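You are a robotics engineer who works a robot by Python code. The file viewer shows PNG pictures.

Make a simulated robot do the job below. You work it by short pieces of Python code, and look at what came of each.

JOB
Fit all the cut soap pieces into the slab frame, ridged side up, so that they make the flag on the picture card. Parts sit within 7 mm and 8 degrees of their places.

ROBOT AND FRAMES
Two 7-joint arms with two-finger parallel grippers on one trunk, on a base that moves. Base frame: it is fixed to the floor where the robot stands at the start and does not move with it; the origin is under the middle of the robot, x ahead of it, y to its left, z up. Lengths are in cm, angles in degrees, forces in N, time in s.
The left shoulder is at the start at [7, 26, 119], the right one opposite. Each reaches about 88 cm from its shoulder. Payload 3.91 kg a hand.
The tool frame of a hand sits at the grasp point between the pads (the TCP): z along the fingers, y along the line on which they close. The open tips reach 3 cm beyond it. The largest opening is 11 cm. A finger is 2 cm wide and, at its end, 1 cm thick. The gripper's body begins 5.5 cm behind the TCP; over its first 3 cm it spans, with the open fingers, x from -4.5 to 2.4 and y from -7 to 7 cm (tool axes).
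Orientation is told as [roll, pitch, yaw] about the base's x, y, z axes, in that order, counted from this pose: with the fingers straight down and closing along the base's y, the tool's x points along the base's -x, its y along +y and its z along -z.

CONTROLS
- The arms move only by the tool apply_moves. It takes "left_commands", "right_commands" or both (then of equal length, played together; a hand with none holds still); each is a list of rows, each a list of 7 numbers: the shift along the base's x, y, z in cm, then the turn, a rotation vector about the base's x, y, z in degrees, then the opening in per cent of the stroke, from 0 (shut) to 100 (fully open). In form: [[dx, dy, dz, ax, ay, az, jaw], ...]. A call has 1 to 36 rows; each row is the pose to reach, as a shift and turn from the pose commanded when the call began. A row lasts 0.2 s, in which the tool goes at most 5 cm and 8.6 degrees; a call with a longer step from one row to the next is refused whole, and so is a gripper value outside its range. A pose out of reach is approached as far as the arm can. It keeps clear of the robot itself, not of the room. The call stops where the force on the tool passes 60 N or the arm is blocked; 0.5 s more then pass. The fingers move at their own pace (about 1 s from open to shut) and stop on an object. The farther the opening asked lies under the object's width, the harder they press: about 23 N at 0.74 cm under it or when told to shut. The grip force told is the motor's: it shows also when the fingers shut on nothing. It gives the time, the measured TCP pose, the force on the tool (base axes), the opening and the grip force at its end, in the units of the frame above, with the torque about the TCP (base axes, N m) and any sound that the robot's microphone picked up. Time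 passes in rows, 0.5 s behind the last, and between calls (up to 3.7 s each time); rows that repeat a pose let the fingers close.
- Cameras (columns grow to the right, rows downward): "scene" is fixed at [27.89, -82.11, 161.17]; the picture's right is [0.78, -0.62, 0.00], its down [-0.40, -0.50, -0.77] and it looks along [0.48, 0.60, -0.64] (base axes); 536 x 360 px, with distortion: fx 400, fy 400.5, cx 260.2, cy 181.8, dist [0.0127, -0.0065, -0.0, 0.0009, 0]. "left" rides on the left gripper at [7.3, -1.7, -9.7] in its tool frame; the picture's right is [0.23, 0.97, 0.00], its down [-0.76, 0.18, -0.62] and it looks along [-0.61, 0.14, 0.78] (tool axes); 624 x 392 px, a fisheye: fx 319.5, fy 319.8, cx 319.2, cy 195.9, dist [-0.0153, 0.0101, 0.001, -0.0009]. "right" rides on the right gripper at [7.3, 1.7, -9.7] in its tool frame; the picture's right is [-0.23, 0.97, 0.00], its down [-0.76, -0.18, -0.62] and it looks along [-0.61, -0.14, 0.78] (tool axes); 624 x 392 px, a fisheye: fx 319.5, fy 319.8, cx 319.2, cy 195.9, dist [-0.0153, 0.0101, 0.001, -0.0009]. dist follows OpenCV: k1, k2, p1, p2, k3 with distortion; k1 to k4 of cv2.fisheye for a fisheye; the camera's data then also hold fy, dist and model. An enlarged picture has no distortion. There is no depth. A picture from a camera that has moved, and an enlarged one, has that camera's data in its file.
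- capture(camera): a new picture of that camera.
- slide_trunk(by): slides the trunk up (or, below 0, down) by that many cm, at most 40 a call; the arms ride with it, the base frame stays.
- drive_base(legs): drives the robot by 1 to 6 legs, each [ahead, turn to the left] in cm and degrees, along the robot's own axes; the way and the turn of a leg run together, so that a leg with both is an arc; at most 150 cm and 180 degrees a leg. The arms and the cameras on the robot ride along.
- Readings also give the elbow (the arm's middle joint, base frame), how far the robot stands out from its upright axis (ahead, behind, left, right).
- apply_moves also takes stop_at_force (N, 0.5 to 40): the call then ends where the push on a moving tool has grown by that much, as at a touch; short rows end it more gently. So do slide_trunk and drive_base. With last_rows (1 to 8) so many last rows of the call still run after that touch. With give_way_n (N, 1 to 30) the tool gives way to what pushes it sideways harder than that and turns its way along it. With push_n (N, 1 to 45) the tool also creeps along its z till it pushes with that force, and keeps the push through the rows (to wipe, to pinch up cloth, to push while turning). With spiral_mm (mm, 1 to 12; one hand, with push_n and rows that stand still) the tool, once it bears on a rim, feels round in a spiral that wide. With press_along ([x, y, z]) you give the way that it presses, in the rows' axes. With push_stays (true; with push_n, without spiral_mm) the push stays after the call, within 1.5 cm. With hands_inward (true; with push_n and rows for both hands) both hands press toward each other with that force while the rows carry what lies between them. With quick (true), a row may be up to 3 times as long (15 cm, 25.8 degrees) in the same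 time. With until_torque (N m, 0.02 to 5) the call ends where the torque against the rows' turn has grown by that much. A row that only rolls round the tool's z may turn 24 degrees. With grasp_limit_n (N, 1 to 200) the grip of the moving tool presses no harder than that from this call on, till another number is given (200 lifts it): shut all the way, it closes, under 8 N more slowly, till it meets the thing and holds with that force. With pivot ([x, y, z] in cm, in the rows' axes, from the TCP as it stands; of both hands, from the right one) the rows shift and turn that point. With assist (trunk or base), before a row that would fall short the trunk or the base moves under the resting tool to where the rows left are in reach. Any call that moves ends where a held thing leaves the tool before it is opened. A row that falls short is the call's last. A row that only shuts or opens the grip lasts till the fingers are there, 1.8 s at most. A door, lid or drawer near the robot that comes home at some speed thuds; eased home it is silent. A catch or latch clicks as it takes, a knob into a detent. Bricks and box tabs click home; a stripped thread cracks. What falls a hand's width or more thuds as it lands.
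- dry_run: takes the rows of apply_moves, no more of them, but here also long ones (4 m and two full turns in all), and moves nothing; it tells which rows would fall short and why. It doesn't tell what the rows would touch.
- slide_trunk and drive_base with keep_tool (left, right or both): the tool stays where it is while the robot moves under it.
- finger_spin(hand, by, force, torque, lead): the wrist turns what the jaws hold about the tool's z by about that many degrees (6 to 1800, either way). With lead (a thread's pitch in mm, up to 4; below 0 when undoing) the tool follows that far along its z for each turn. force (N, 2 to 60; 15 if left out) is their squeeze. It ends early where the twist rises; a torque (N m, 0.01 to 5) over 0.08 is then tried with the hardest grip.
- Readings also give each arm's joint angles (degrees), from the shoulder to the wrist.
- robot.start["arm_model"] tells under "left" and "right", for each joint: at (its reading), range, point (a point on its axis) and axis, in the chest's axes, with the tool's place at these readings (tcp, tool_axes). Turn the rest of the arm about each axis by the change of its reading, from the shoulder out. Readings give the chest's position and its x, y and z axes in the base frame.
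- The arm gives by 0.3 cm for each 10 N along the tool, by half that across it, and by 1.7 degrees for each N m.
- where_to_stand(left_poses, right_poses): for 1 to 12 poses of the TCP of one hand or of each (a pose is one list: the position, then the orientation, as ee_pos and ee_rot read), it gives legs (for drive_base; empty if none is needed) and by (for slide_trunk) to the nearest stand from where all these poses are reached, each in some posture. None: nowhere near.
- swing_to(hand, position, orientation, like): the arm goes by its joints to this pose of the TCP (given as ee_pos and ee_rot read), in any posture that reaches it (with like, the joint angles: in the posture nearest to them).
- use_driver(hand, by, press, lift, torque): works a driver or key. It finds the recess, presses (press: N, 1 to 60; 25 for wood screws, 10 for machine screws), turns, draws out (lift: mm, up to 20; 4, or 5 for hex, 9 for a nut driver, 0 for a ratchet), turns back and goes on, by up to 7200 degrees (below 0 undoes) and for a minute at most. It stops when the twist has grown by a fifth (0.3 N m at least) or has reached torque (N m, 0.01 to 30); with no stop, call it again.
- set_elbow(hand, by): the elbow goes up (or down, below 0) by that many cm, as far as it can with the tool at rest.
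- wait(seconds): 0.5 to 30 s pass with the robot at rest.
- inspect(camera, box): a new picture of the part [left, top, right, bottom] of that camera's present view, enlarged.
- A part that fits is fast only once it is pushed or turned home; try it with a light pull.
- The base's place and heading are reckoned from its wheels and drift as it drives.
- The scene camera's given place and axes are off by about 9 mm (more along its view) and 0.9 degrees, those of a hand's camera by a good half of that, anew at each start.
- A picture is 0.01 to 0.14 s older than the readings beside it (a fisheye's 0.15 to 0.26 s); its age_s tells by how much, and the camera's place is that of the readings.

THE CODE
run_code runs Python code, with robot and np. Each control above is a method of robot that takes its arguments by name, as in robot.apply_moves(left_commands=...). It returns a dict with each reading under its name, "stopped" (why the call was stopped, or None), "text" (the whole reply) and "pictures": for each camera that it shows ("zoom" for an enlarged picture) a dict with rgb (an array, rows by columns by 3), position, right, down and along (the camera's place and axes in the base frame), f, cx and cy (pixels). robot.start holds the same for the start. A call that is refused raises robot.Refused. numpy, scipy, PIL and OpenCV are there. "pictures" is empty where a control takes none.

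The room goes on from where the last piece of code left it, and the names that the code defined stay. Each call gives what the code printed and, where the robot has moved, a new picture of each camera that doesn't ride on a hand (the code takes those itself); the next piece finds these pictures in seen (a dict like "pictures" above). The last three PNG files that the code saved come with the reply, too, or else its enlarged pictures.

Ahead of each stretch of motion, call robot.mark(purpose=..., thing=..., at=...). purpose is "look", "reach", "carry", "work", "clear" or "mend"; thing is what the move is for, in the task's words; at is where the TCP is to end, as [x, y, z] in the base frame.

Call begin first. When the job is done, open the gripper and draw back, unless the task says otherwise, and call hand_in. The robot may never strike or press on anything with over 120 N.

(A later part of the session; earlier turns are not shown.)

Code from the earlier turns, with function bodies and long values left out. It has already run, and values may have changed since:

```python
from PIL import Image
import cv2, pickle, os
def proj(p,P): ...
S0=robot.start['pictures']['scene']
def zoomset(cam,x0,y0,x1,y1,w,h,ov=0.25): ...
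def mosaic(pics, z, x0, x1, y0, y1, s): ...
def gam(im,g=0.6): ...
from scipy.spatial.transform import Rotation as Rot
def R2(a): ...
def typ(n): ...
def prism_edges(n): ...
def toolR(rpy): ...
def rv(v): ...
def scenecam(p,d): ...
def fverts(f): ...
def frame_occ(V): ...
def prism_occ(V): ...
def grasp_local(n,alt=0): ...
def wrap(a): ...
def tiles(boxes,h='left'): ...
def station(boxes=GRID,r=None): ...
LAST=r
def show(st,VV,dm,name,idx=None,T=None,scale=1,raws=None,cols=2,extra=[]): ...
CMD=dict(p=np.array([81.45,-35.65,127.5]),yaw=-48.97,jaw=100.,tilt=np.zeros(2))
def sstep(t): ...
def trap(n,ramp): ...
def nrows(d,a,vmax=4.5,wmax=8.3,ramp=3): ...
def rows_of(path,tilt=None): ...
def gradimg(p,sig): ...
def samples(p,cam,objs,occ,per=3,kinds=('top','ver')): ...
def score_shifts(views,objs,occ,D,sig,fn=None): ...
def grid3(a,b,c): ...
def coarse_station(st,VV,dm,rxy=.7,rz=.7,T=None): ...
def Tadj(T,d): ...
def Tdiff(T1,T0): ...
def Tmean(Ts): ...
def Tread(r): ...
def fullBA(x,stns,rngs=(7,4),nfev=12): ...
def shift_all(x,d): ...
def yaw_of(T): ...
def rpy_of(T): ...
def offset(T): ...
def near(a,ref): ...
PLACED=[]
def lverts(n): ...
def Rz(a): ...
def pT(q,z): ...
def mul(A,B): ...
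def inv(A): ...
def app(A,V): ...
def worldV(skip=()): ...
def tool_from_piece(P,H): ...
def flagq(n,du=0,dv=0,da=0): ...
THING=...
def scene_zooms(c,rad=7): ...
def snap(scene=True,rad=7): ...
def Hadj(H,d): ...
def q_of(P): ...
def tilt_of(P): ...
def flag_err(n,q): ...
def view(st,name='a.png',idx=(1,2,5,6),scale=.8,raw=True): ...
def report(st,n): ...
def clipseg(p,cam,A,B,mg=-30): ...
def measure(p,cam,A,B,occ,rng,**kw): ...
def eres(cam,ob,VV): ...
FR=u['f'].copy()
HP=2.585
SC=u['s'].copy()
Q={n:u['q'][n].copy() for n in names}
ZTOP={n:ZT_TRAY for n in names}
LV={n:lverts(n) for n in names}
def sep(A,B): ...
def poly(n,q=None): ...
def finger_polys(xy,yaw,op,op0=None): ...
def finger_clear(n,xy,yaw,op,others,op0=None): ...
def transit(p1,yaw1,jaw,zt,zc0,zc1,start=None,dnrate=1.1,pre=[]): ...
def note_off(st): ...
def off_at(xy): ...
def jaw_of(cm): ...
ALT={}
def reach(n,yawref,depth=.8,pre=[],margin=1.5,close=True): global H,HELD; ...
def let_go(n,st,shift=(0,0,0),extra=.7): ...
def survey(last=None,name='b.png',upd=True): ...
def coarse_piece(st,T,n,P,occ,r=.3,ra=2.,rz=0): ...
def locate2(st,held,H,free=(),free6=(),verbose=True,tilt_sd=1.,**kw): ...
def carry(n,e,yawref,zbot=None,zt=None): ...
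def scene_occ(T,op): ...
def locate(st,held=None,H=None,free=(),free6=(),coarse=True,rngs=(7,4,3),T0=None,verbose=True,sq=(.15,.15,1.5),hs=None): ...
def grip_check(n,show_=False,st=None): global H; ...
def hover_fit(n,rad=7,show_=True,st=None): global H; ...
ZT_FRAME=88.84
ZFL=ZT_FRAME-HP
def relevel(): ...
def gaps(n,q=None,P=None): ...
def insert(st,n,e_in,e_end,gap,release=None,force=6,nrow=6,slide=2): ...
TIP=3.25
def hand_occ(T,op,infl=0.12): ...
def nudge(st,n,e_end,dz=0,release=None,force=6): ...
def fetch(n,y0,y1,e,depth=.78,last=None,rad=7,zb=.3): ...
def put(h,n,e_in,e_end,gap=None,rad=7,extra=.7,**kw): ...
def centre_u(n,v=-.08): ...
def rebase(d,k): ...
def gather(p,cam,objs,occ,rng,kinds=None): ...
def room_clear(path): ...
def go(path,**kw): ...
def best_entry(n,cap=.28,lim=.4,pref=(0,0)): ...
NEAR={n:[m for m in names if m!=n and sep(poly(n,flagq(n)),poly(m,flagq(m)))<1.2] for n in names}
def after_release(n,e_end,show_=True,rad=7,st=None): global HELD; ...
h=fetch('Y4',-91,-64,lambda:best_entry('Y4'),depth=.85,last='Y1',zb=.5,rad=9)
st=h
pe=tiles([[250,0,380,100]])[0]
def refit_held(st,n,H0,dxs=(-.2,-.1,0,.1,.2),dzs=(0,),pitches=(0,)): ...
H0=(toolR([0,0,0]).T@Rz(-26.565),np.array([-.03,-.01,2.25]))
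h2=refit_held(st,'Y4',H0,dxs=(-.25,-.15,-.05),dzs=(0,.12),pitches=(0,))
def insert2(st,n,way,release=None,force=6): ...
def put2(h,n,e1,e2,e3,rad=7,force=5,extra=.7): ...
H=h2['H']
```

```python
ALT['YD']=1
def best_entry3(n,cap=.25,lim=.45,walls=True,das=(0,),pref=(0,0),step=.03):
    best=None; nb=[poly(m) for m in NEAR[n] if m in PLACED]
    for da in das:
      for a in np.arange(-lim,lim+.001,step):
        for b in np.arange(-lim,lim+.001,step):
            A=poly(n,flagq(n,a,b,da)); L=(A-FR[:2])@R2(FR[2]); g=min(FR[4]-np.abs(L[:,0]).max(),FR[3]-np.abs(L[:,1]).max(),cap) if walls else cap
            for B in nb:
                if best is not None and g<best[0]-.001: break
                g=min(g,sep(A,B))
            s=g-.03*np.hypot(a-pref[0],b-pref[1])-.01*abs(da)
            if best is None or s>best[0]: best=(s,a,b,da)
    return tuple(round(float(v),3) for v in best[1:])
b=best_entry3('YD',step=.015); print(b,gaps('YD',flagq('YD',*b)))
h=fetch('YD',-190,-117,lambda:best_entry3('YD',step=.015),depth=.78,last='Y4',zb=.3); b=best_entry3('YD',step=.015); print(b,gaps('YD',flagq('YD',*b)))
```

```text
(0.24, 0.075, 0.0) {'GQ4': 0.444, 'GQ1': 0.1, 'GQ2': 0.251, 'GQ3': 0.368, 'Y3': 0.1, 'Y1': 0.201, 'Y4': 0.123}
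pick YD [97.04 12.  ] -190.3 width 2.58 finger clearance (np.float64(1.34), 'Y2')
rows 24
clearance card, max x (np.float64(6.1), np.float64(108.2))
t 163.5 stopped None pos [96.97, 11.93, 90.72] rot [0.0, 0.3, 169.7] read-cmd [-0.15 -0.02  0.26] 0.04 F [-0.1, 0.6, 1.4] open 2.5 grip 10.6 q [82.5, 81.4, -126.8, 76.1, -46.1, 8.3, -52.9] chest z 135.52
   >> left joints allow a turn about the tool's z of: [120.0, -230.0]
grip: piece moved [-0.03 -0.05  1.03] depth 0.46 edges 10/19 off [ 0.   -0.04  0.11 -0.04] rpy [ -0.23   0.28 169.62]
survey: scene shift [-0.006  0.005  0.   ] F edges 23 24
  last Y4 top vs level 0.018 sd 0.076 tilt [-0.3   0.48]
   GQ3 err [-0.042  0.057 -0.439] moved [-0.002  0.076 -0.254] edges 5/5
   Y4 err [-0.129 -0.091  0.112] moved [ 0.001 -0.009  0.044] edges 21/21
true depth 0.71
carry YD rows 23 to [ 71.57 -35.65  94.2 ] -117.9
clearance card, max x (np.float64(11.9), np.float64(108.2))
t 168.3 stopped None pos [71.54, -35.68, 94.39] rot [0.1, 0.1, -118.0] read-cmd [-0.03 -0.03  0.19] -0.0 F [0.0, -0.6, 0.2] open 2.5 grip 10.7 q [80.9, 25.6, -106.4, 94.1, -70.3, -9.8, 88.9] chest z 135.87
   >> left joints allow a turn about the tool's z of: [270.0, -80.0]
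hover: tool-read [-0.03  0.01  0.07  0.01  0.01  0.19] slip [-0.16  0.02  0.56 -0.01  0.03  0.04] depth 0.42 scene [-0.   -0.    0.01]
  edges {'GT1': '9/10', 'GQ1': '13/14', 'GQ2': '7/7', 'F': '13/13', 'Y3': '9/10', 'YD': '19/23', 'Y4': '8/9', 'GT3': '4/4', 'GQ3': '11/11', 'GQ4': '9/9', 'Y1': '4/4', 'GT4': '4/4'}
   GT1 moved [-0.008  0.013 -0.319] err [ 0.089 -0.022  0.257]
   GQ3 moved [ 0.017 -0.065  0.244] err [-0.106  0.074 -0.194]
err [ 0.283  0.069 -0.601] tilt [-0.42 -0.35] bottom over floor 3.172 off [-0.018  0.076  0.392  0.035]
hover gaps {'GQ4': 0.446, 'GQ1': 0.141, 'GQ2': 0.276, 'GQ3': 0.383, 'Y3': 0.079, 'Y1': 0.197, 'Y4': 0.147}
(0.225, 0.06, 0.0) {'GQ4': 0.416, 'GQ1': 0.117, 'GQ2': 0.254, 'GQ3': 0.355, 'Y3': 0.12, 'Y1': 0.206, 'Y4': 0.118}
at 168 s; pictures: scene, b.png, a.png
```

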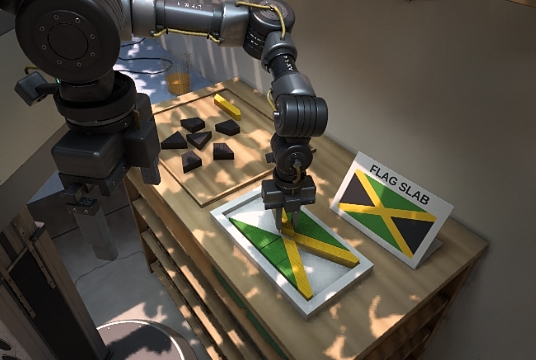

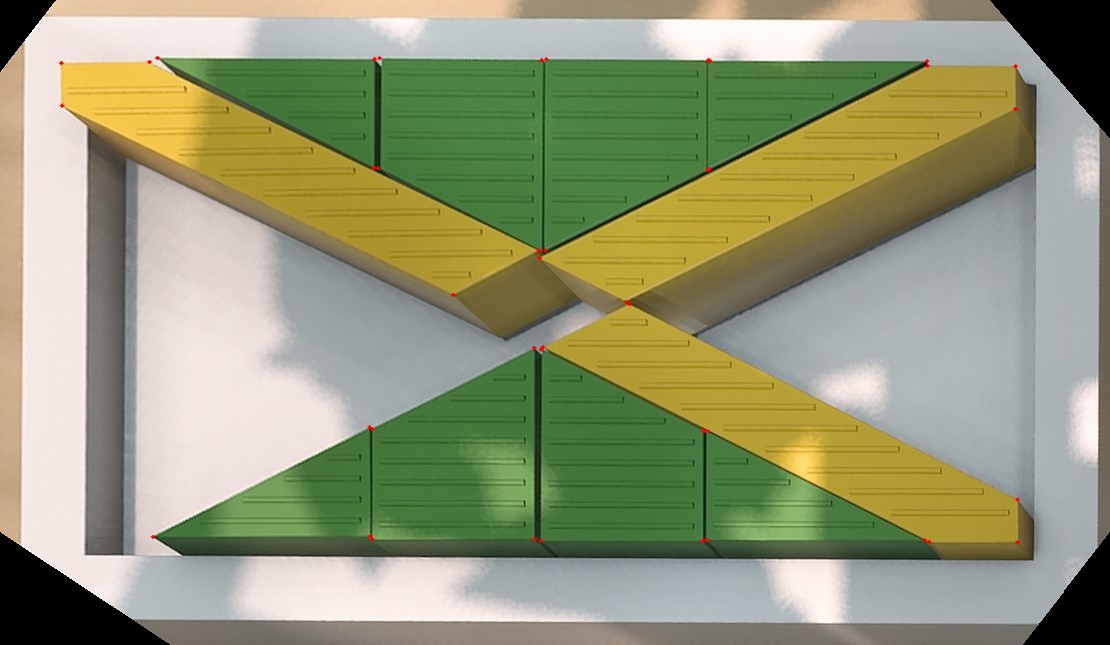

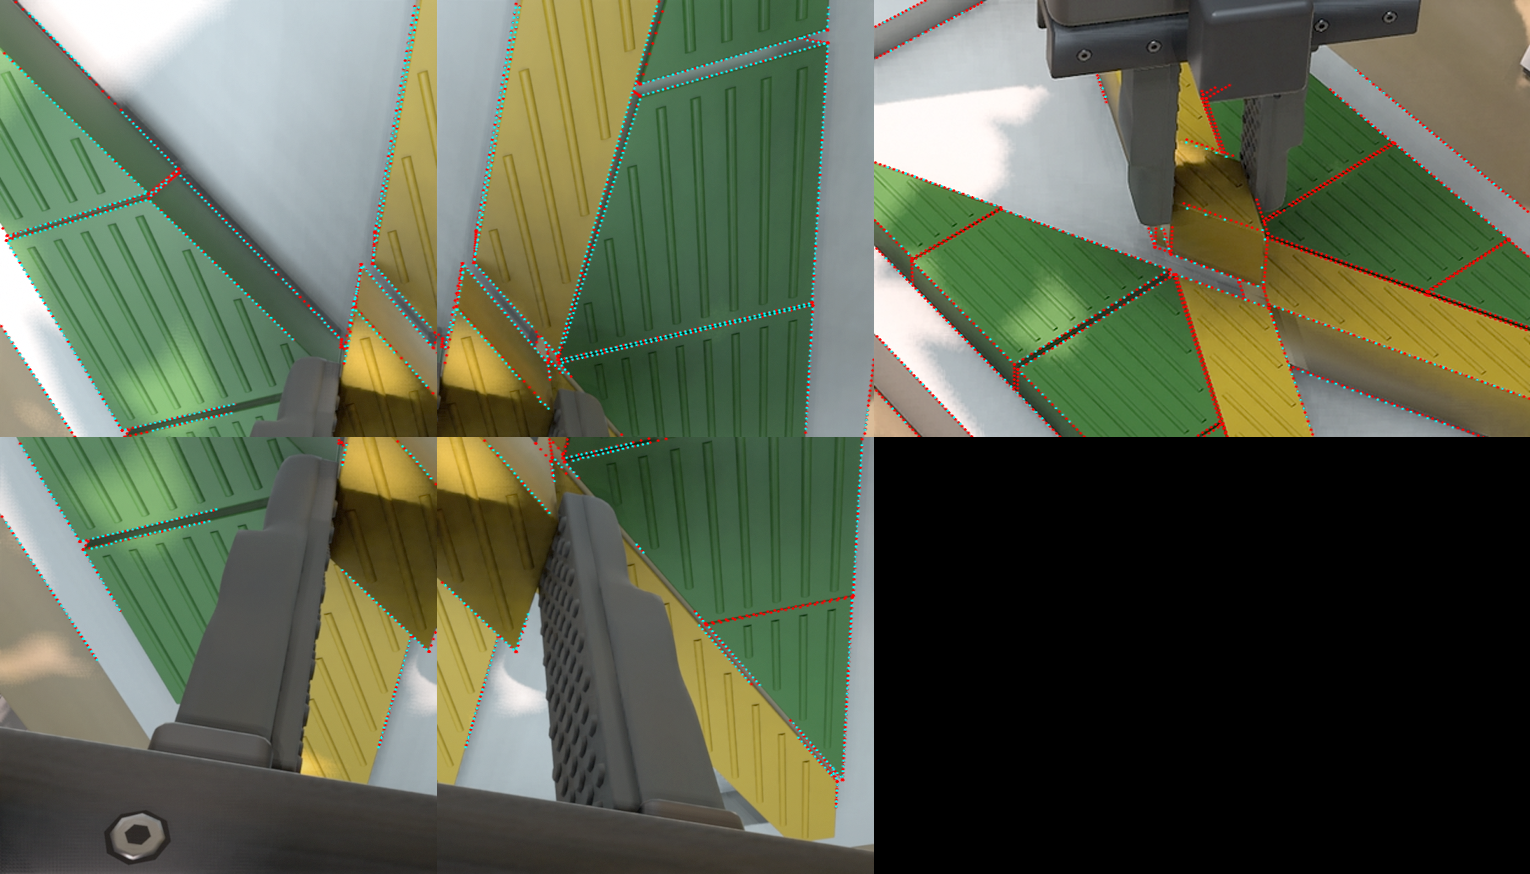

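```python
e1=(.225,.07,0)
r=insert2(h,'YD',[(e1,3.0),(e1,2.82),(e1,2.76),(e1,2.76)],force=4)
h=hover_fit('YD'); print(gaps('YD',q_of(h['Ps']['YD'])))
```

```text
insert: shift [-0.   -0.06 -0.41] rows 4
t 169.4 stopped None pos [71.53, -35.78, 93.84] rot [0.0, 0.1, -117.4] read-cmd [-0.04 -0.07  0.06] -0.0 F [-0.1, 0.5, -0.7] open 2.5 grip 10.7 q [80.3, 25.3, -106.5, 93.1, -69.9, -10.0, 88.7] chest z 135.87
   >> left joints allow a turn about the tool's z of: [270.0, -80.0]
hover: tool-read [-0.08  0.03 -0.07 -0.09  0.09 -0.02] slip [-0.09 -0.02 -0.03  0.02  0.01 -0.04] depth 0.46 scene [-0.01 -0.01  0.  ]
  edges {'GT1': '10/11', 'GQ1': '15/15', 'GQ2': '8/8', 'F': '11/11', 'Y3': '10/10', 'YD': '17/22', 'Y4': '7/7', 'GT3': '5/5', 'GQ3': '11/11', 'GQ4': '8/8', 'Y1': '3/3', 'GT4': '4/4'}
err [ 0.249  0.119 -0.121] tilt [-0.46 -0.35] bottom over floor 2.438 off [-0.076  0.086  0.031 -0.12 ]
{'GQ4': 0.479, 'GQ1': 0.075, 'GQ2': 0.215, 'GQ3': 0.425, 'Y3': 0.167, 'Y1': 0.153, 'Y4': 0.175}
at 169 s; pictures: scene, a.png
```

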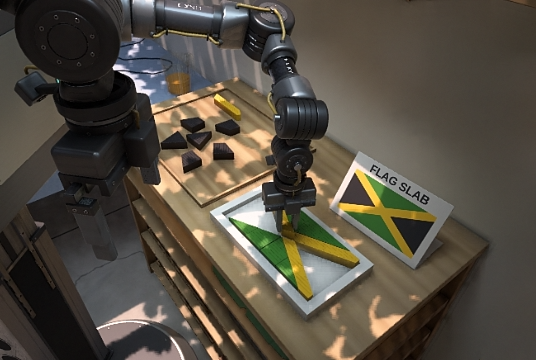

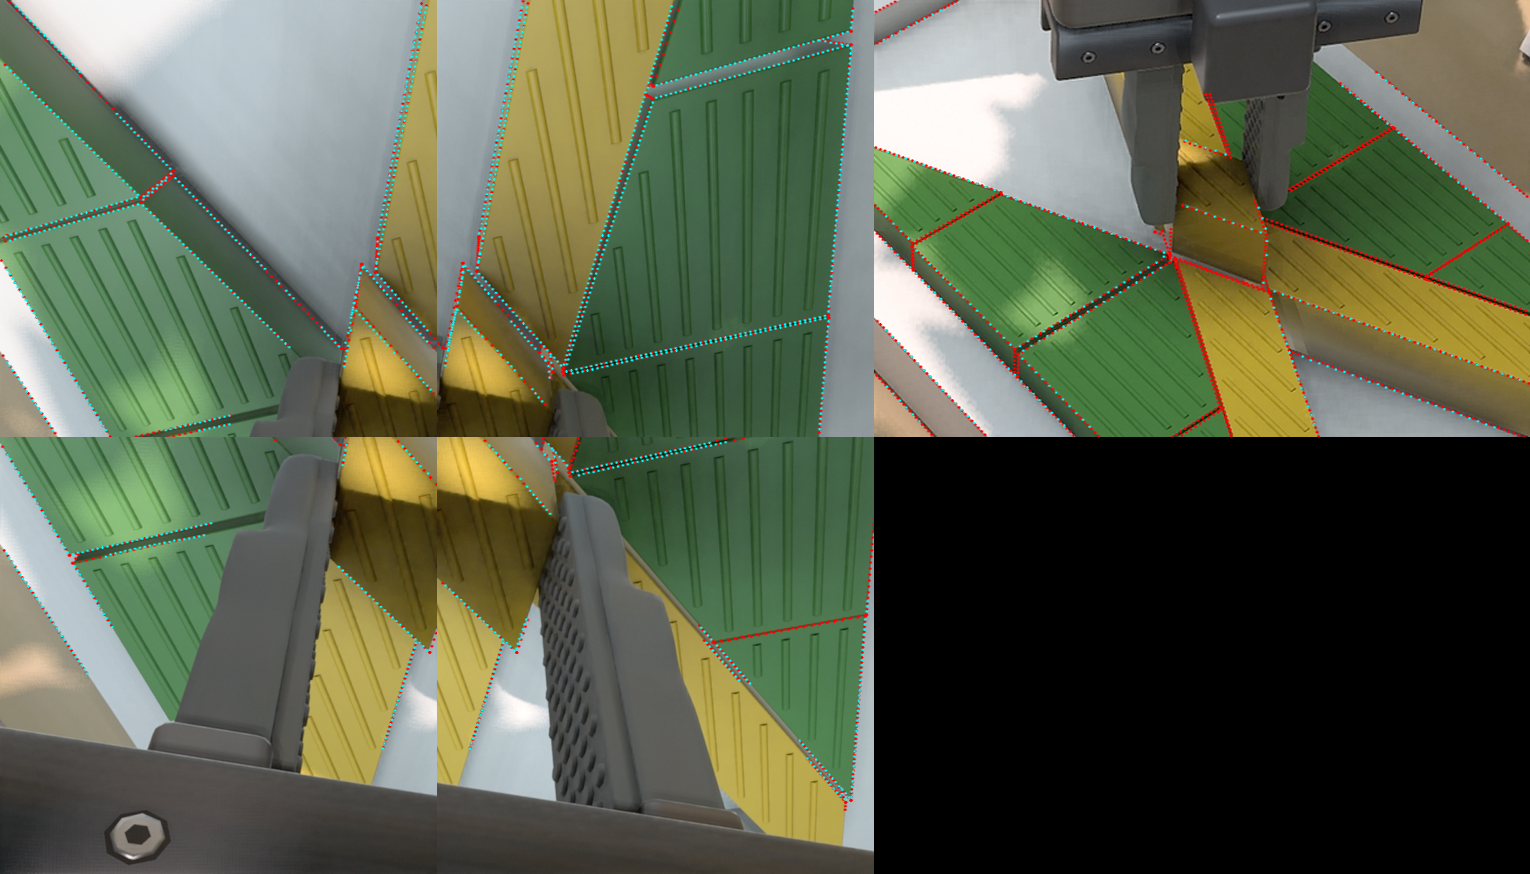

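```python
e0=np.array([.23,.1,0]); e3=np.array([-.14,-.07,0]); gap=TIP-h['H'][1][2]+.25
way=[(e0,2.25),(e0*.8+e3*.2,1.85),(e0*.7+e3*.3,1.4),(e0*.6+e3*.4,gap+.1),(e0*.3+e3*.7,gap),(e3,gap)]
r=insert2(h,'YD',way,release=jaw_of(LAST['left_opening']+.7),force=6)
if r['stopped'] is None: e=after_release('YD',e3); print(gaps('YD'))
```

```text
insert: shift [ 0.19 -0.39 -1.48] rows 8
t 171.6 stopped None pos [71.47, -36.2, 92.25] rot [0.1, 0.1, -117.0] read-cmd [-0.28 -0.1  -0.06] 0.28 F [-0.7, -0.4, -0.1] open 3.23 grip 0.1 q [78.7, 24.4, -106.8, 90.2, -68.7, -10.4, 87.3] chest z 135.87
   >> left joints allow a turn about the tool's z of: [270.0, -90.0]
released YD 6dof err [-0.143 -0.073  0.114] top 0.105 tilt [ 0.05 -1.79] off [-0.11  0.01  0.01  0.25]
   Y4 err [-0.153 -0.064  0.54 ] moved [0.018 0.023 0.444] edges 3/5
   YD err [-0.188 -0.064  0.378] moved [-0.009 -0.045  0.265] edges 16/20
{'GQ4': 0.169, 'GQ1': 0.374, 'GQ2': 0.289, 'GQ3': 0.194, 'Y3': 0.217, 'Y1': 0.132, 'Y4': -0.22}
at 172 s; pictures: scene, a.png
```

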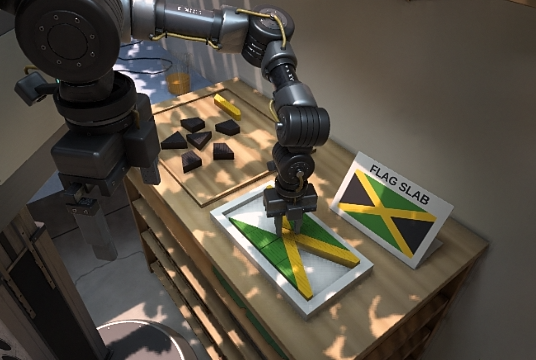

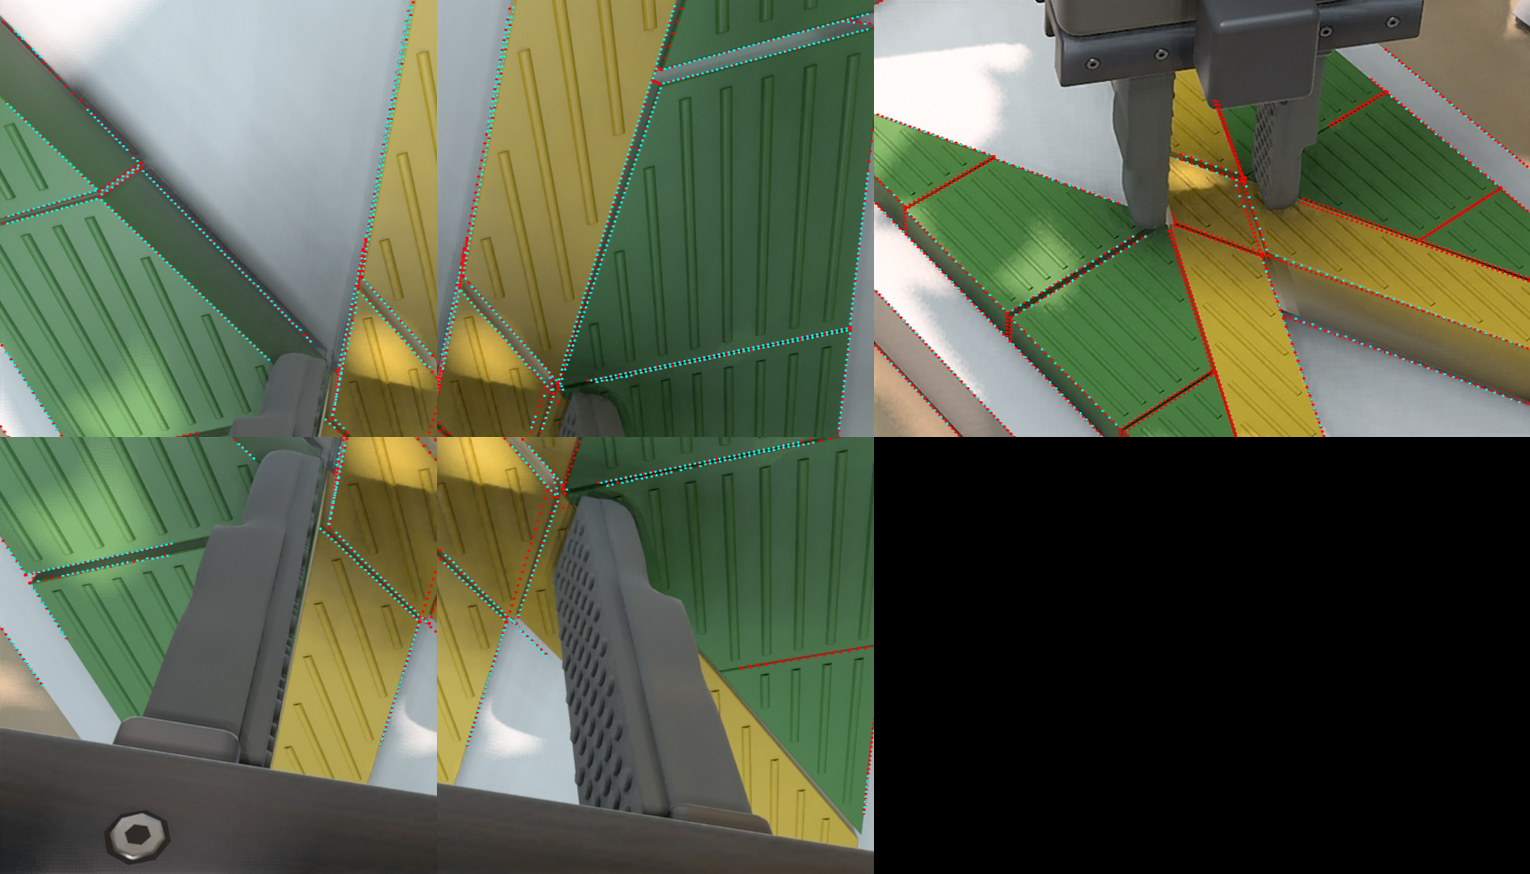

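```python
def coarse_scene(zs,n,r=.3,ra=1.5):
    P=pT(Q[n],ZTOP[n]); V=app(P,LV[n]); O={n:(V,prism_edges(len(V)//2))}; oc=[prism_occ(V)]+frame_occ(fverts(FR))
    vs=[(p,scenecam(p,SC)) for p in zs]; g=np.arange(-r,r+.001,.03)
    G=grid3(g,g,np.arange(-ra,ra+.01,.25)); c=P[1]; oc=oc+[prism_occ(app(pT(Q[m],ZTOP[m]-.05),LV[m])) for m in PLACED if m!=n]
    def fn(X):
        a=np.radians(G[:,2])[:,None]; d=X-c
        return np.stack([c[0]+G[:,:1]+np.cos(a)*d[:,0]-np.sin(a)*d[:,1],c[1]+G[:,1:2]+np.sin(a)*d[:,0]+np.cos(a)*d[:,1],X[:,2]+0*a],-1)
    sc=score_shifts(vs,O,oc,None,1.,fn)-.2*(G[:,0]**2+G[:,1]**2)-.002*G[:,2]**2
    return Q[n]+G[sc.argmax()]
def survey(last=None,name='b.png',wide=()):
    Sc=scenecam(S0,SC); pts=np.vstack([app(pT(Q[n],ZTOP[n]),LV[n]) for n in PLACED]+[fverts(FR)[:8]]); uv=proj(Sc,pts)
    lo=uv.min(0)-3; hi=uv.max(0)+3; zs=zoomset('scene',lo[0],lo[1],hi[0],hi[1],89,60,ov=.15); Q0={n:Q[n].copy() for n in PLACED}
    for n in wide: Q[n]=coarse_scene(zs,n)
    st=dict(pics=[],sz=zs,Tr=Tread(LAST),op=LAST['left_opening'])
    locate(st,None,None,free=[n for n in PLACED if n!=last],free6=[last] if last else [],coarse=False,verbose=False,rngs=(9,5,3),sq=(.05,.05,.6))
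    x=st['x']; print('survey: scene shift',x[12:15].round(3),'F edges',(np.array(st['cnt']['F'])<1.5).sum(),len(st['cnt']['F']))
    if last:
        P=st['Ps'][last]; print('  last',last,'top vs level %.3f'%(P[1][2]-ZT_FRAME),'tilt',tilt_of(P).round(2))
        locate(st,None,None,free=PLACED,coarse=False,verbose=False,rngs=(9,5,3),sq=(.06,.06,.8))
    for n in PLACED:
        q=q_of(st['Ps'][n]); d=q-Q0[n]; d[2]=wrap(d[2]); c=np.array(st['cnt'].get(n,[]))
        if n==last or np.abs(d[:2]).max()>.04 or abs(d[2])>.4: print('  ',n,'err',flag_err(n,q).round(3),'moved',d.round(3),'edges %d/%d'%((c<1.5).sum(),len(c)))
        Q[n]=q
    cams=[]
    for p in zs: c=scenecam(p,st['sc']); c['rgb']=p['rgb']; cams.append(c)
    s=40; x0,x1,y0,y1=FR[0]-11.5,FR[0]+10,FR[1]-19,FR[1]+18
    im=gam(mosaic(cams,ZT_FRAME,x0,x1,y0,y1,s),.65).copy()
    for n in PLACED:
        for a in poly(n): cv2.circle(im,(int(((y1-a[1])*s-.5)*16),int(((x1-a[0])*s-.5)*16)),24,(255,0,0),-1,cv2.LINE_AA,4)
    Image.fromarray(im).save(name); return st
def carry(n,e,yawref,zbot=None,zt=None):
    zbot=ZT_FRAME+.55 if zbot is None else zbot; qt=flagq(n,*e)
    P0=mul((toolR([0,0,0]),np.zeros(3)),H); q0=q_of(P0)
    ya=near(qt[2]-q0[2],yawref); W=np.r_[qt[:2],zbot+HP]-Rz(ya)@P0[1]; o=off_at(W); o[2]=min(o[2],.03); tgt=W-o[:3]
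    zt=zt or max(95.8,tgt[2]+1.7)
    path=transit(tgt,ya-o[3],0,zt,93.6,tgt[2]+1.2,dnrate=.45); path.append(path[-1].copy())
    robot.mark(purpose='carry',thing=THING[typ(n)],at=[float(v) for v in W-[0,0,zbot-ZFL]])
    print('carry',n,'rows',len(path),'to',tgt.round(2),round(ya,1)); return go(path)
Q['Y4']=flagq('Y4',-.05,0,-.3)
r=reach('Y2',-91,depth=.82-.25); g=grip_check('Y2',True); sv=survey('YD',wide=['Y4']); print({m:gaps(m) for m in('YD','Y4')})
```

```text
pick Y2 [94.97 23.17] -90.6 width 2.58 finger clearance (np.float64(8.02), 'KQ1')
rows 23
t 177.9 stopped None pos [94.96, 23.16, 90.45] rot [0.0, 0.0, -90.5] read-cmd [-0.13  0.08  0.07] 0.07 F [0.2, -0.4, 0.2] open 2.57 grip 10.4 q [66.9, 90.5, -116.9, 71.8, -41.6, 14.1, 36.0] chest z 135.27
   >> left joints allow a turn about the tool's z of: [200.0, -130.0]
grip: piece moved [ 0.1   0.03 -0.08] depth 0.59 edges 11/12 off [-0.04  0.24  0.06 -0.06] rpy [-7.000e-02 -2.000e-02 -9.063e+01]
survey: scene shift [-0.007  0.004  0.005] F edges 23 24
  last YD top vs level -0.003 tilt [0.12 0.08]
   YD err [-0.185 -0.049  0.164] moved [-0.015  0.003 -0.214] edges 8/8
{'YD': {'GQ4': 0.171, 'GQ1': 0.353, 'GQ2': 0.289, 'GQ3': 0.19, 'Y3': 0.203, 'Y1': 0.141, 'Y4': -0.0}, 'Y4': {'GT4': 0.084, 'GQ4': 0.045, 'GQ3': 0.063, 'Y3': 0.128, 'Y1': 0.252, 'YD': -0.0, 'far': 0.097, 'right': 0.104}}
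at 178 s; pictures: scene, a.png, b.png
```

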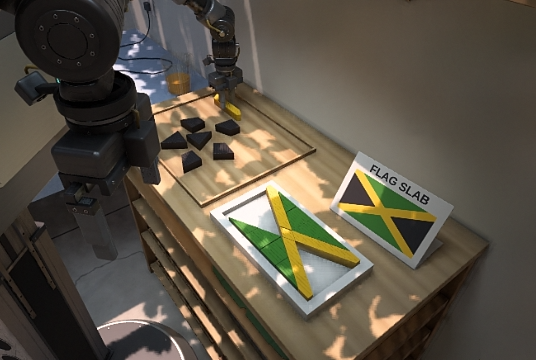

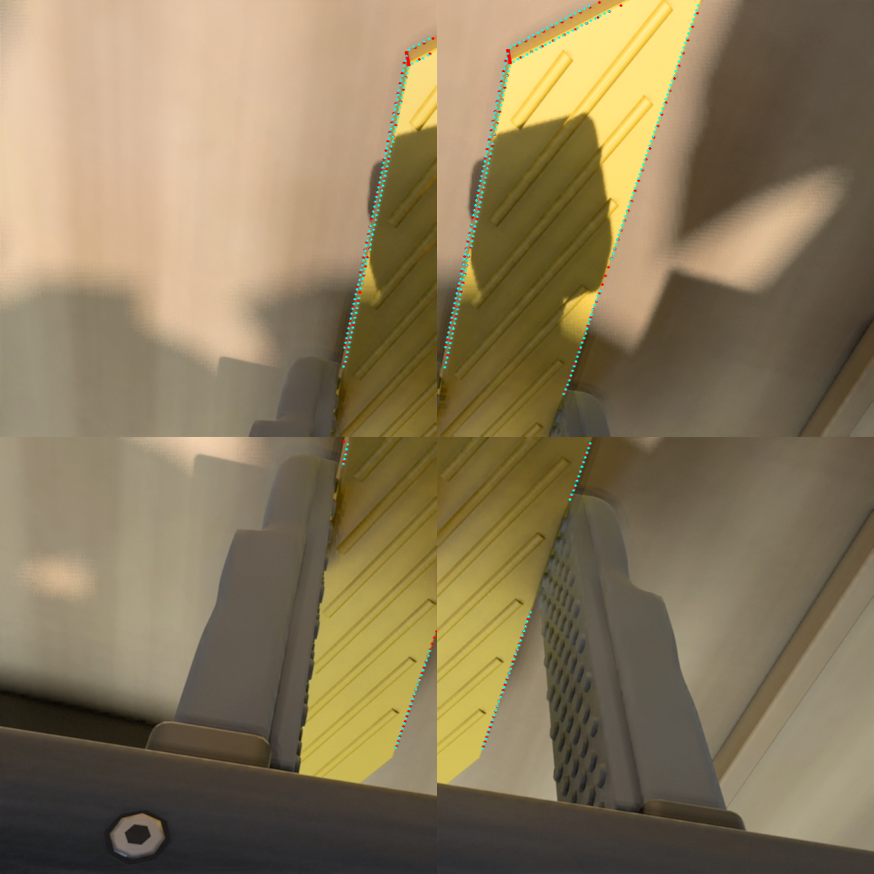

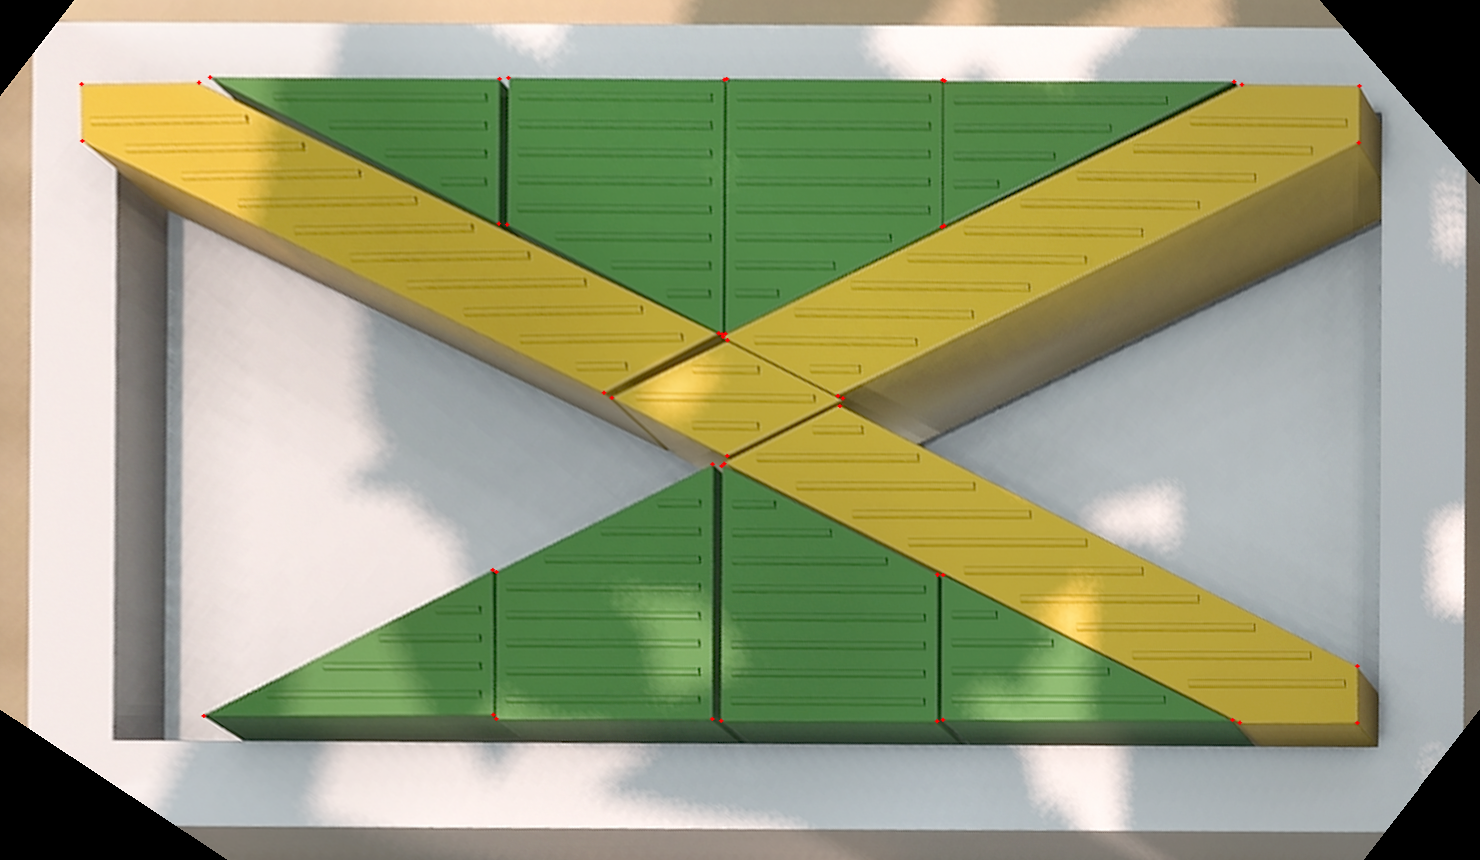

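```python
print(gaps('Y2',flagq('Y2',.25,-.1)))
r=carry('Y2',(.25,-.1,0),-244,zbot=ZT_FRAME+.5); h=hover_fit('Y2',rad=9); print(gaps('Y2',q_of(h['Ps']['Y2'])))
```

```text
{'GT1': 0.207, 'GQ1': 0.268, 'GQ2': 0.414, 'Y3': 0.261, 'Y1': 0.386, 'YD': 0.242, 'near': 0.2, 'left': -0.15}
carry Y2 rows 29 to [ 67.6  -27.47  94.3 ] -243.6
t 183.8 stopped None pos [67.48, -27.6, 94.59] rot [-0.1, 0.2, 116.7] read-cmd [-0.12 -0.13  0.29] 0.44 F [0.3, -0.2, -1.5] open 2.57 grip 10.6 q [84.0, 31.5, -114.3, 115.7, -67.0, -16.4, -22.6] chest z 135.22
   >> left joints allow a turn about the tool's z of: [150.0, -190.0]
hover: tool-read [-0.02  0.08 -0.05  0.1  -0.1  -0.06] slip [ 0.04  0.09 -0.02  0.   -0.   -0.01] depth 0.60 scene [-0.01 -0.01  0.  ]
  edges {'Y3': '22/22', 'GT3': '7/9', 'GQ3': '5/5', 'F': '38/38', 'YD': '8/8', 'Y2': '30/34', 'GT1': '12/12', 'GQ1': '13/14', 'GQ2': '10/10', 'Y1': '2/2', 'GT2': '2/2', 'Y4': '2/2', 'GQ4': '2/2'}
   GQ2 moved [ 0.003 -0.036 -0.257] err [ 0.051  0.059 -0.08 ]
err [ 0.035 -0.092  0.228] tilt [-0.25 -0.08] bottom over floor 3.206 off [-0.019 -0.167  0.144  0.294]
{'GT1': 0.113, 'GQ1': 0.206, 'GQ2': 0.352, 'Y3': 0.16, 'Y1': 0.306, 'YD': 0.137, 'near': 0.162, 'left': 0.074}
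at 184 s; pictures: scene, a.png
```

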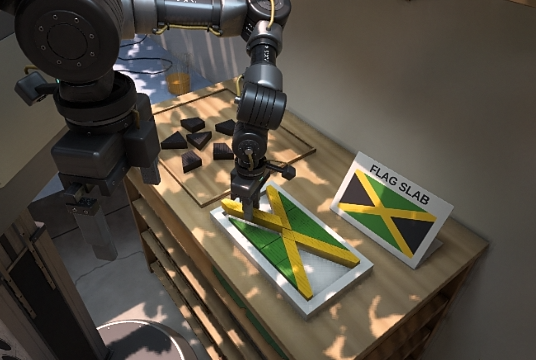

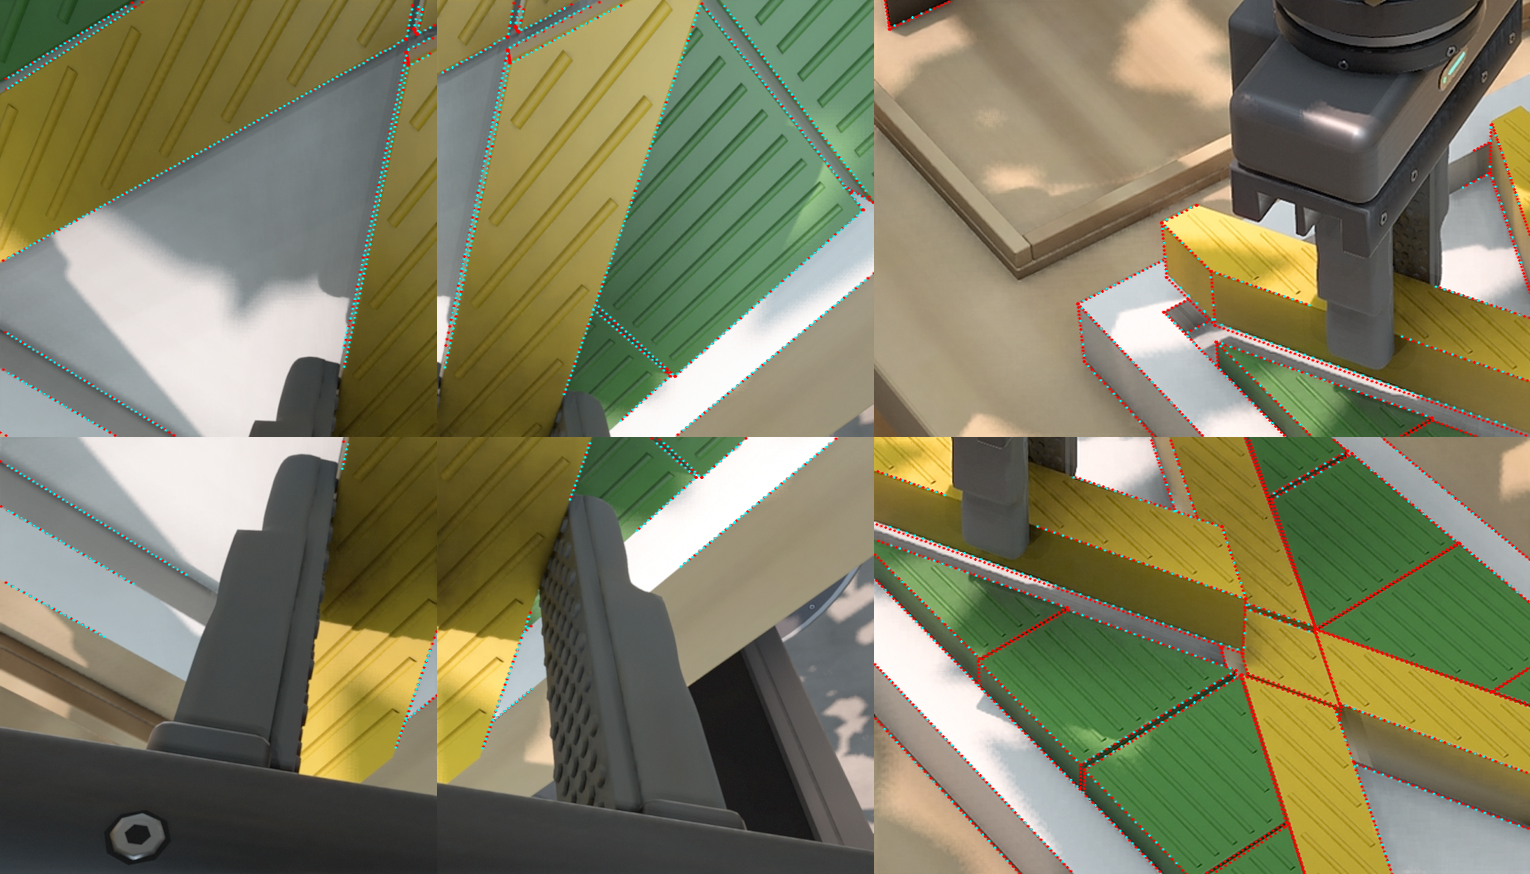

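```python
e=put2(h,'Y2',(.22,-.11,0),(-.06,-.07,0),(.0,.06,0),rad=9)
```

```text
entry {'GT1': 0.202, 'GQ1': 0.279, 'GQ2': 0.439, 'Y3': 0.235, 'Y1': 0.371, 'YD': 0.228, 'near': 0.21, 'left': -0.12}
mid {'GT1': 0.041, 'GQ1': 0.118, 'GQ2': 0.255, 'Y3': 0.151, 'Y1': 0.209, 'YD': 0.139, 'near': 0.17, 'left': 0.16}
end {'GT1': -0.048, 'GQ1': 0.029, 'GQ2': 0.218, 'Y3': 0.294, 'Y1': 0.12, 'YD': 0.282, 'near': 0.04, 'left': 0.1}
insert: shift [-0.15 -0.03 -2.13] rows 12
t 186.8 stopped None pos [67.36, -27.48, 92.22] rot [0.1, 0.3, 116.0] read-cmd [-0.09  0.02  0.05] -0.04 F [0.4, -0.2, 0.0] open 3.46 grip 0.0 q [81.2, 31.0, -114.9, 113.0, -65.2, -18.4, -25.4] chest z 135.22
   >> left joints allow a turn about the tool's z of: [150.0, -200.0]
released Y2 6dof err [-0.021 -0.031 -0.014] top -0.025 tilt [0.04 0.21] off [-0.01 -0.2   0.06  0.03]
   GT3 err [ 0.028  0.053 -0.09 ] moved [0.024 0.043 0.061] edges 8/8
   Y2 err [-0.028 -0.027 -0.032] moved [-0.004 -0.006 -0.017] edges 23/23
gaps {'GT1': 0.019, 'GQ1': 0.08, 'GQ2': 0.229, 'Y3': 0.203, 'Y1': 0.173, 'YD': 0.191, 'near': 0.13, 'left': 0.126}
at 187 s; pictures: scene, a.png
```

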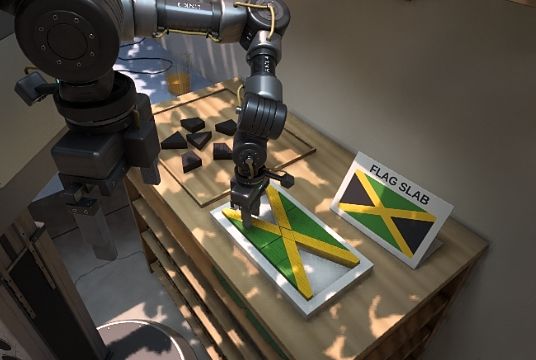

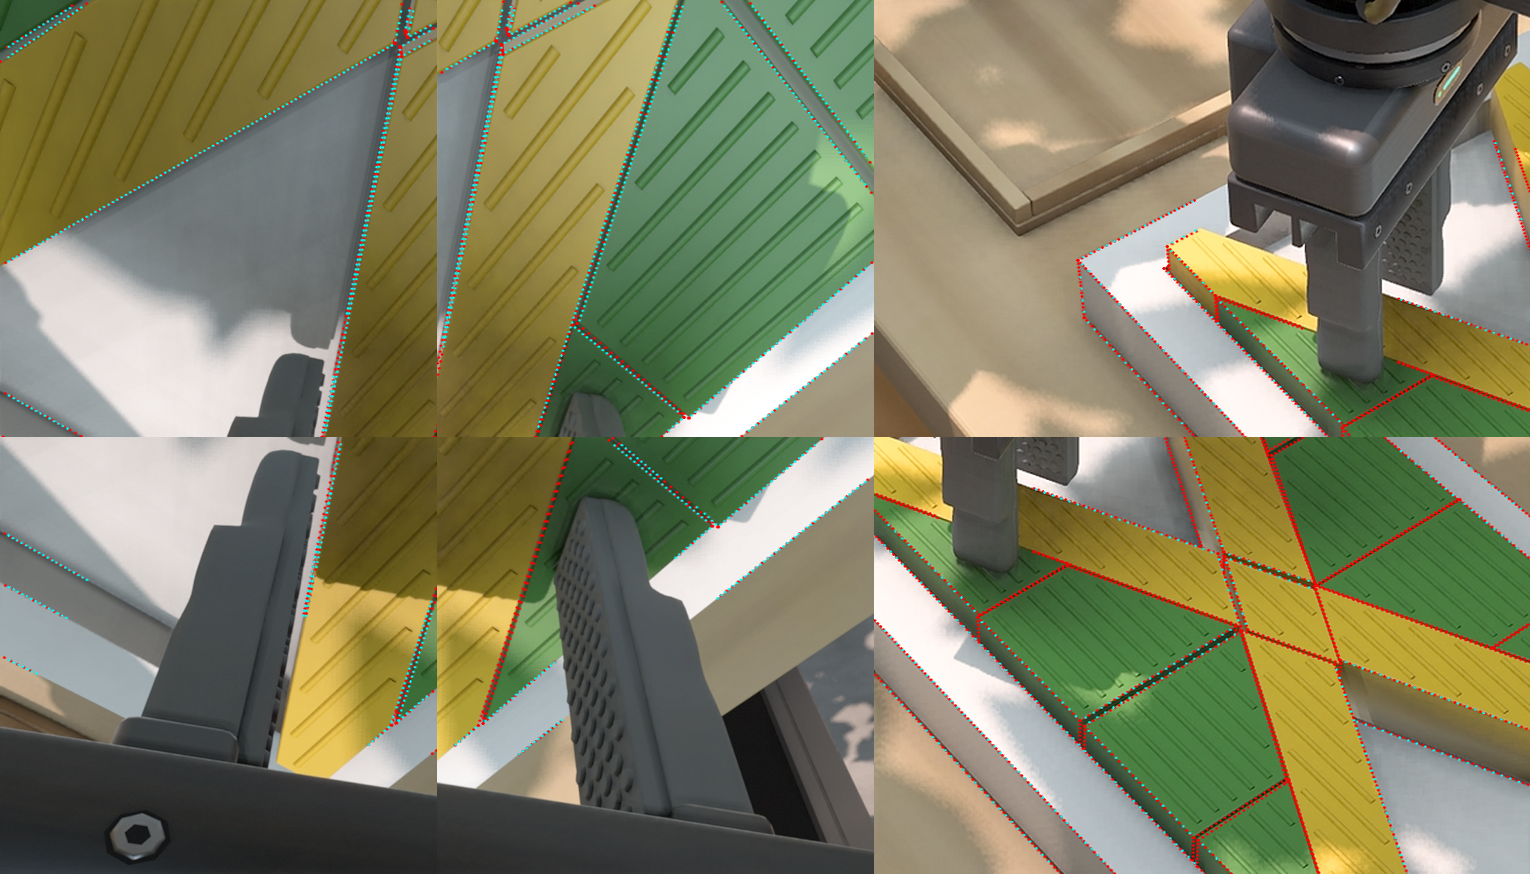

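```python
def fetch(n,y0,y1,e,depth=.8,last=None,rad=7,zb=.4,margin=1.5,wide=(),showg=False):
    r=reach(n,y0,depth=depth-(TIP-3),margin=margin); g=grip_check(n,showg); sv=survey(last,wide=wide)
    if showg: os.replace('a.png','c.png')
    w=grasp_local(n,ALT.get(n,0))[2]; assert w-.35<r['left_opening']<w+.1, r['left_opening']
    print('true depth %.2f'%(TIP-H[1][2])); assert TIP-H[1][2]>.5
    e=e() if callable(e) else e
    r=carry(n,e,y1,zbot=ZT_FRAME+zb); assert abs(r['left_opening']-w)<.4
    h=hover_fit(n,rad=rad); print('hover gaps',gaps(n,q_of(h['Ps'][n]))); return h
print(gaps('KT1',flagq('KT1',.55,0)),gaps('KT1',flagq('KT1',-.2,0)))
h=fetch('KT1',-86,-180,(.55,0,0),last='Y2',margin=.85,showg=True)
```

```text
{'Y3': 0.319, 'YD': 0.477, 'Y2': 0.333} {'Y3': -0.004, 'YD': 0.14, 'Y2': -0.002}
pick KT1 [77.87 12.27] -86.6 width 7.34 finger clearance (np.float64(0.39), 'KT2')
rows 27
t 193.3 stopped None pos [77.82, 12.09, 90.69] rot [-0.1, 0.1, -86.4] read-cmd [-0.08 -0.14  0.23] 0.21 F [-0.3, -0.4, 0.9] open 7.34 grip 10.7 q [76.8, 97.1, -127.4, 116.9, -42.2, -18.8, 63.2] chest z 135.6
   >> left joints allow a turn about the tool's z of: [230.0, -110.0]
grip: piece moved [-0.16 -0.06  0.18] depth 0.47 edges 14/14 off [-0.18  0.04  0.11  0.07] rpy [-1.400e-01 -4.000e-02 -8.654e+01]
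survey: scene shift [-0.007  0.004  0.004] F edges 23 24
  last Y2 top vs level 0.004 tilt [0.23 0.14]
   Y2 err [-0.011 -0.011 -0.15 ] moved [-0.016  0.017 -0.118] edges 10/10
true depth 0.72
carry KT1 rows 22 to [ 71.68 -28.63  94.33] -180.4
t 197.8 stopped None pos [71.61, -28.61, 94.34] rot [0.2, 0.2, 179.5] read-cmd [-0.07  0.02  0.01] 0.06 F [0.2, 0.0, -0.4] open 7.34 grip 10.9 q [81.0, 34.9, -108.2, 107.9, -69.8, -14.4, 30.1] chest z 135.44
   >> left joints allow a turn about the tool's z of: [210.0, -140.0]
hover: tool-read [ 0.03  0.04  0.01  0.15 -0.08  0.07] slip [ 0.01 -0.5   0.02  0.02  0.02  0.02] depth 0.44 scene [-0.01  0.01  0.  ]
  edges {'Y3': '14/14', 'F': '27/27', 'GT3': '5/5', 'KT1': '16/18', 'Y2': '6/6', 'YD': '7/7', 'GQ3': '4/4', 'Y1': '8/8', 'Y4': '2/2', 'GQ4': '1/1', 'GT1': '5/5', 'GQ1': '7/7', 'GQ2': '3/3', 'GT2': '1/1'}
   GQ4 moved [ 0.028  0.002 -0.112] err [ 0.074  0.103 -0.091]
   Y1 moved [0.006 0.043 0.015] err [-0.029  0.058  0.208]
   Y4 moved [ 0.033  0.016 -0.14 ] err [-0.043  0.062 -0.473]
err [ 0.478 -0.1   -0.132] tilt [-0.29  0.27] bottom over floor 2.977 off [ 0.056 -0.097  0.05   0.013]
hover gaps {'Y3': 0.195, 'YD': 0.438, 'Y2': 0.401}
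at 198 s; pictures: scene, c.png, b.png, a.png
```

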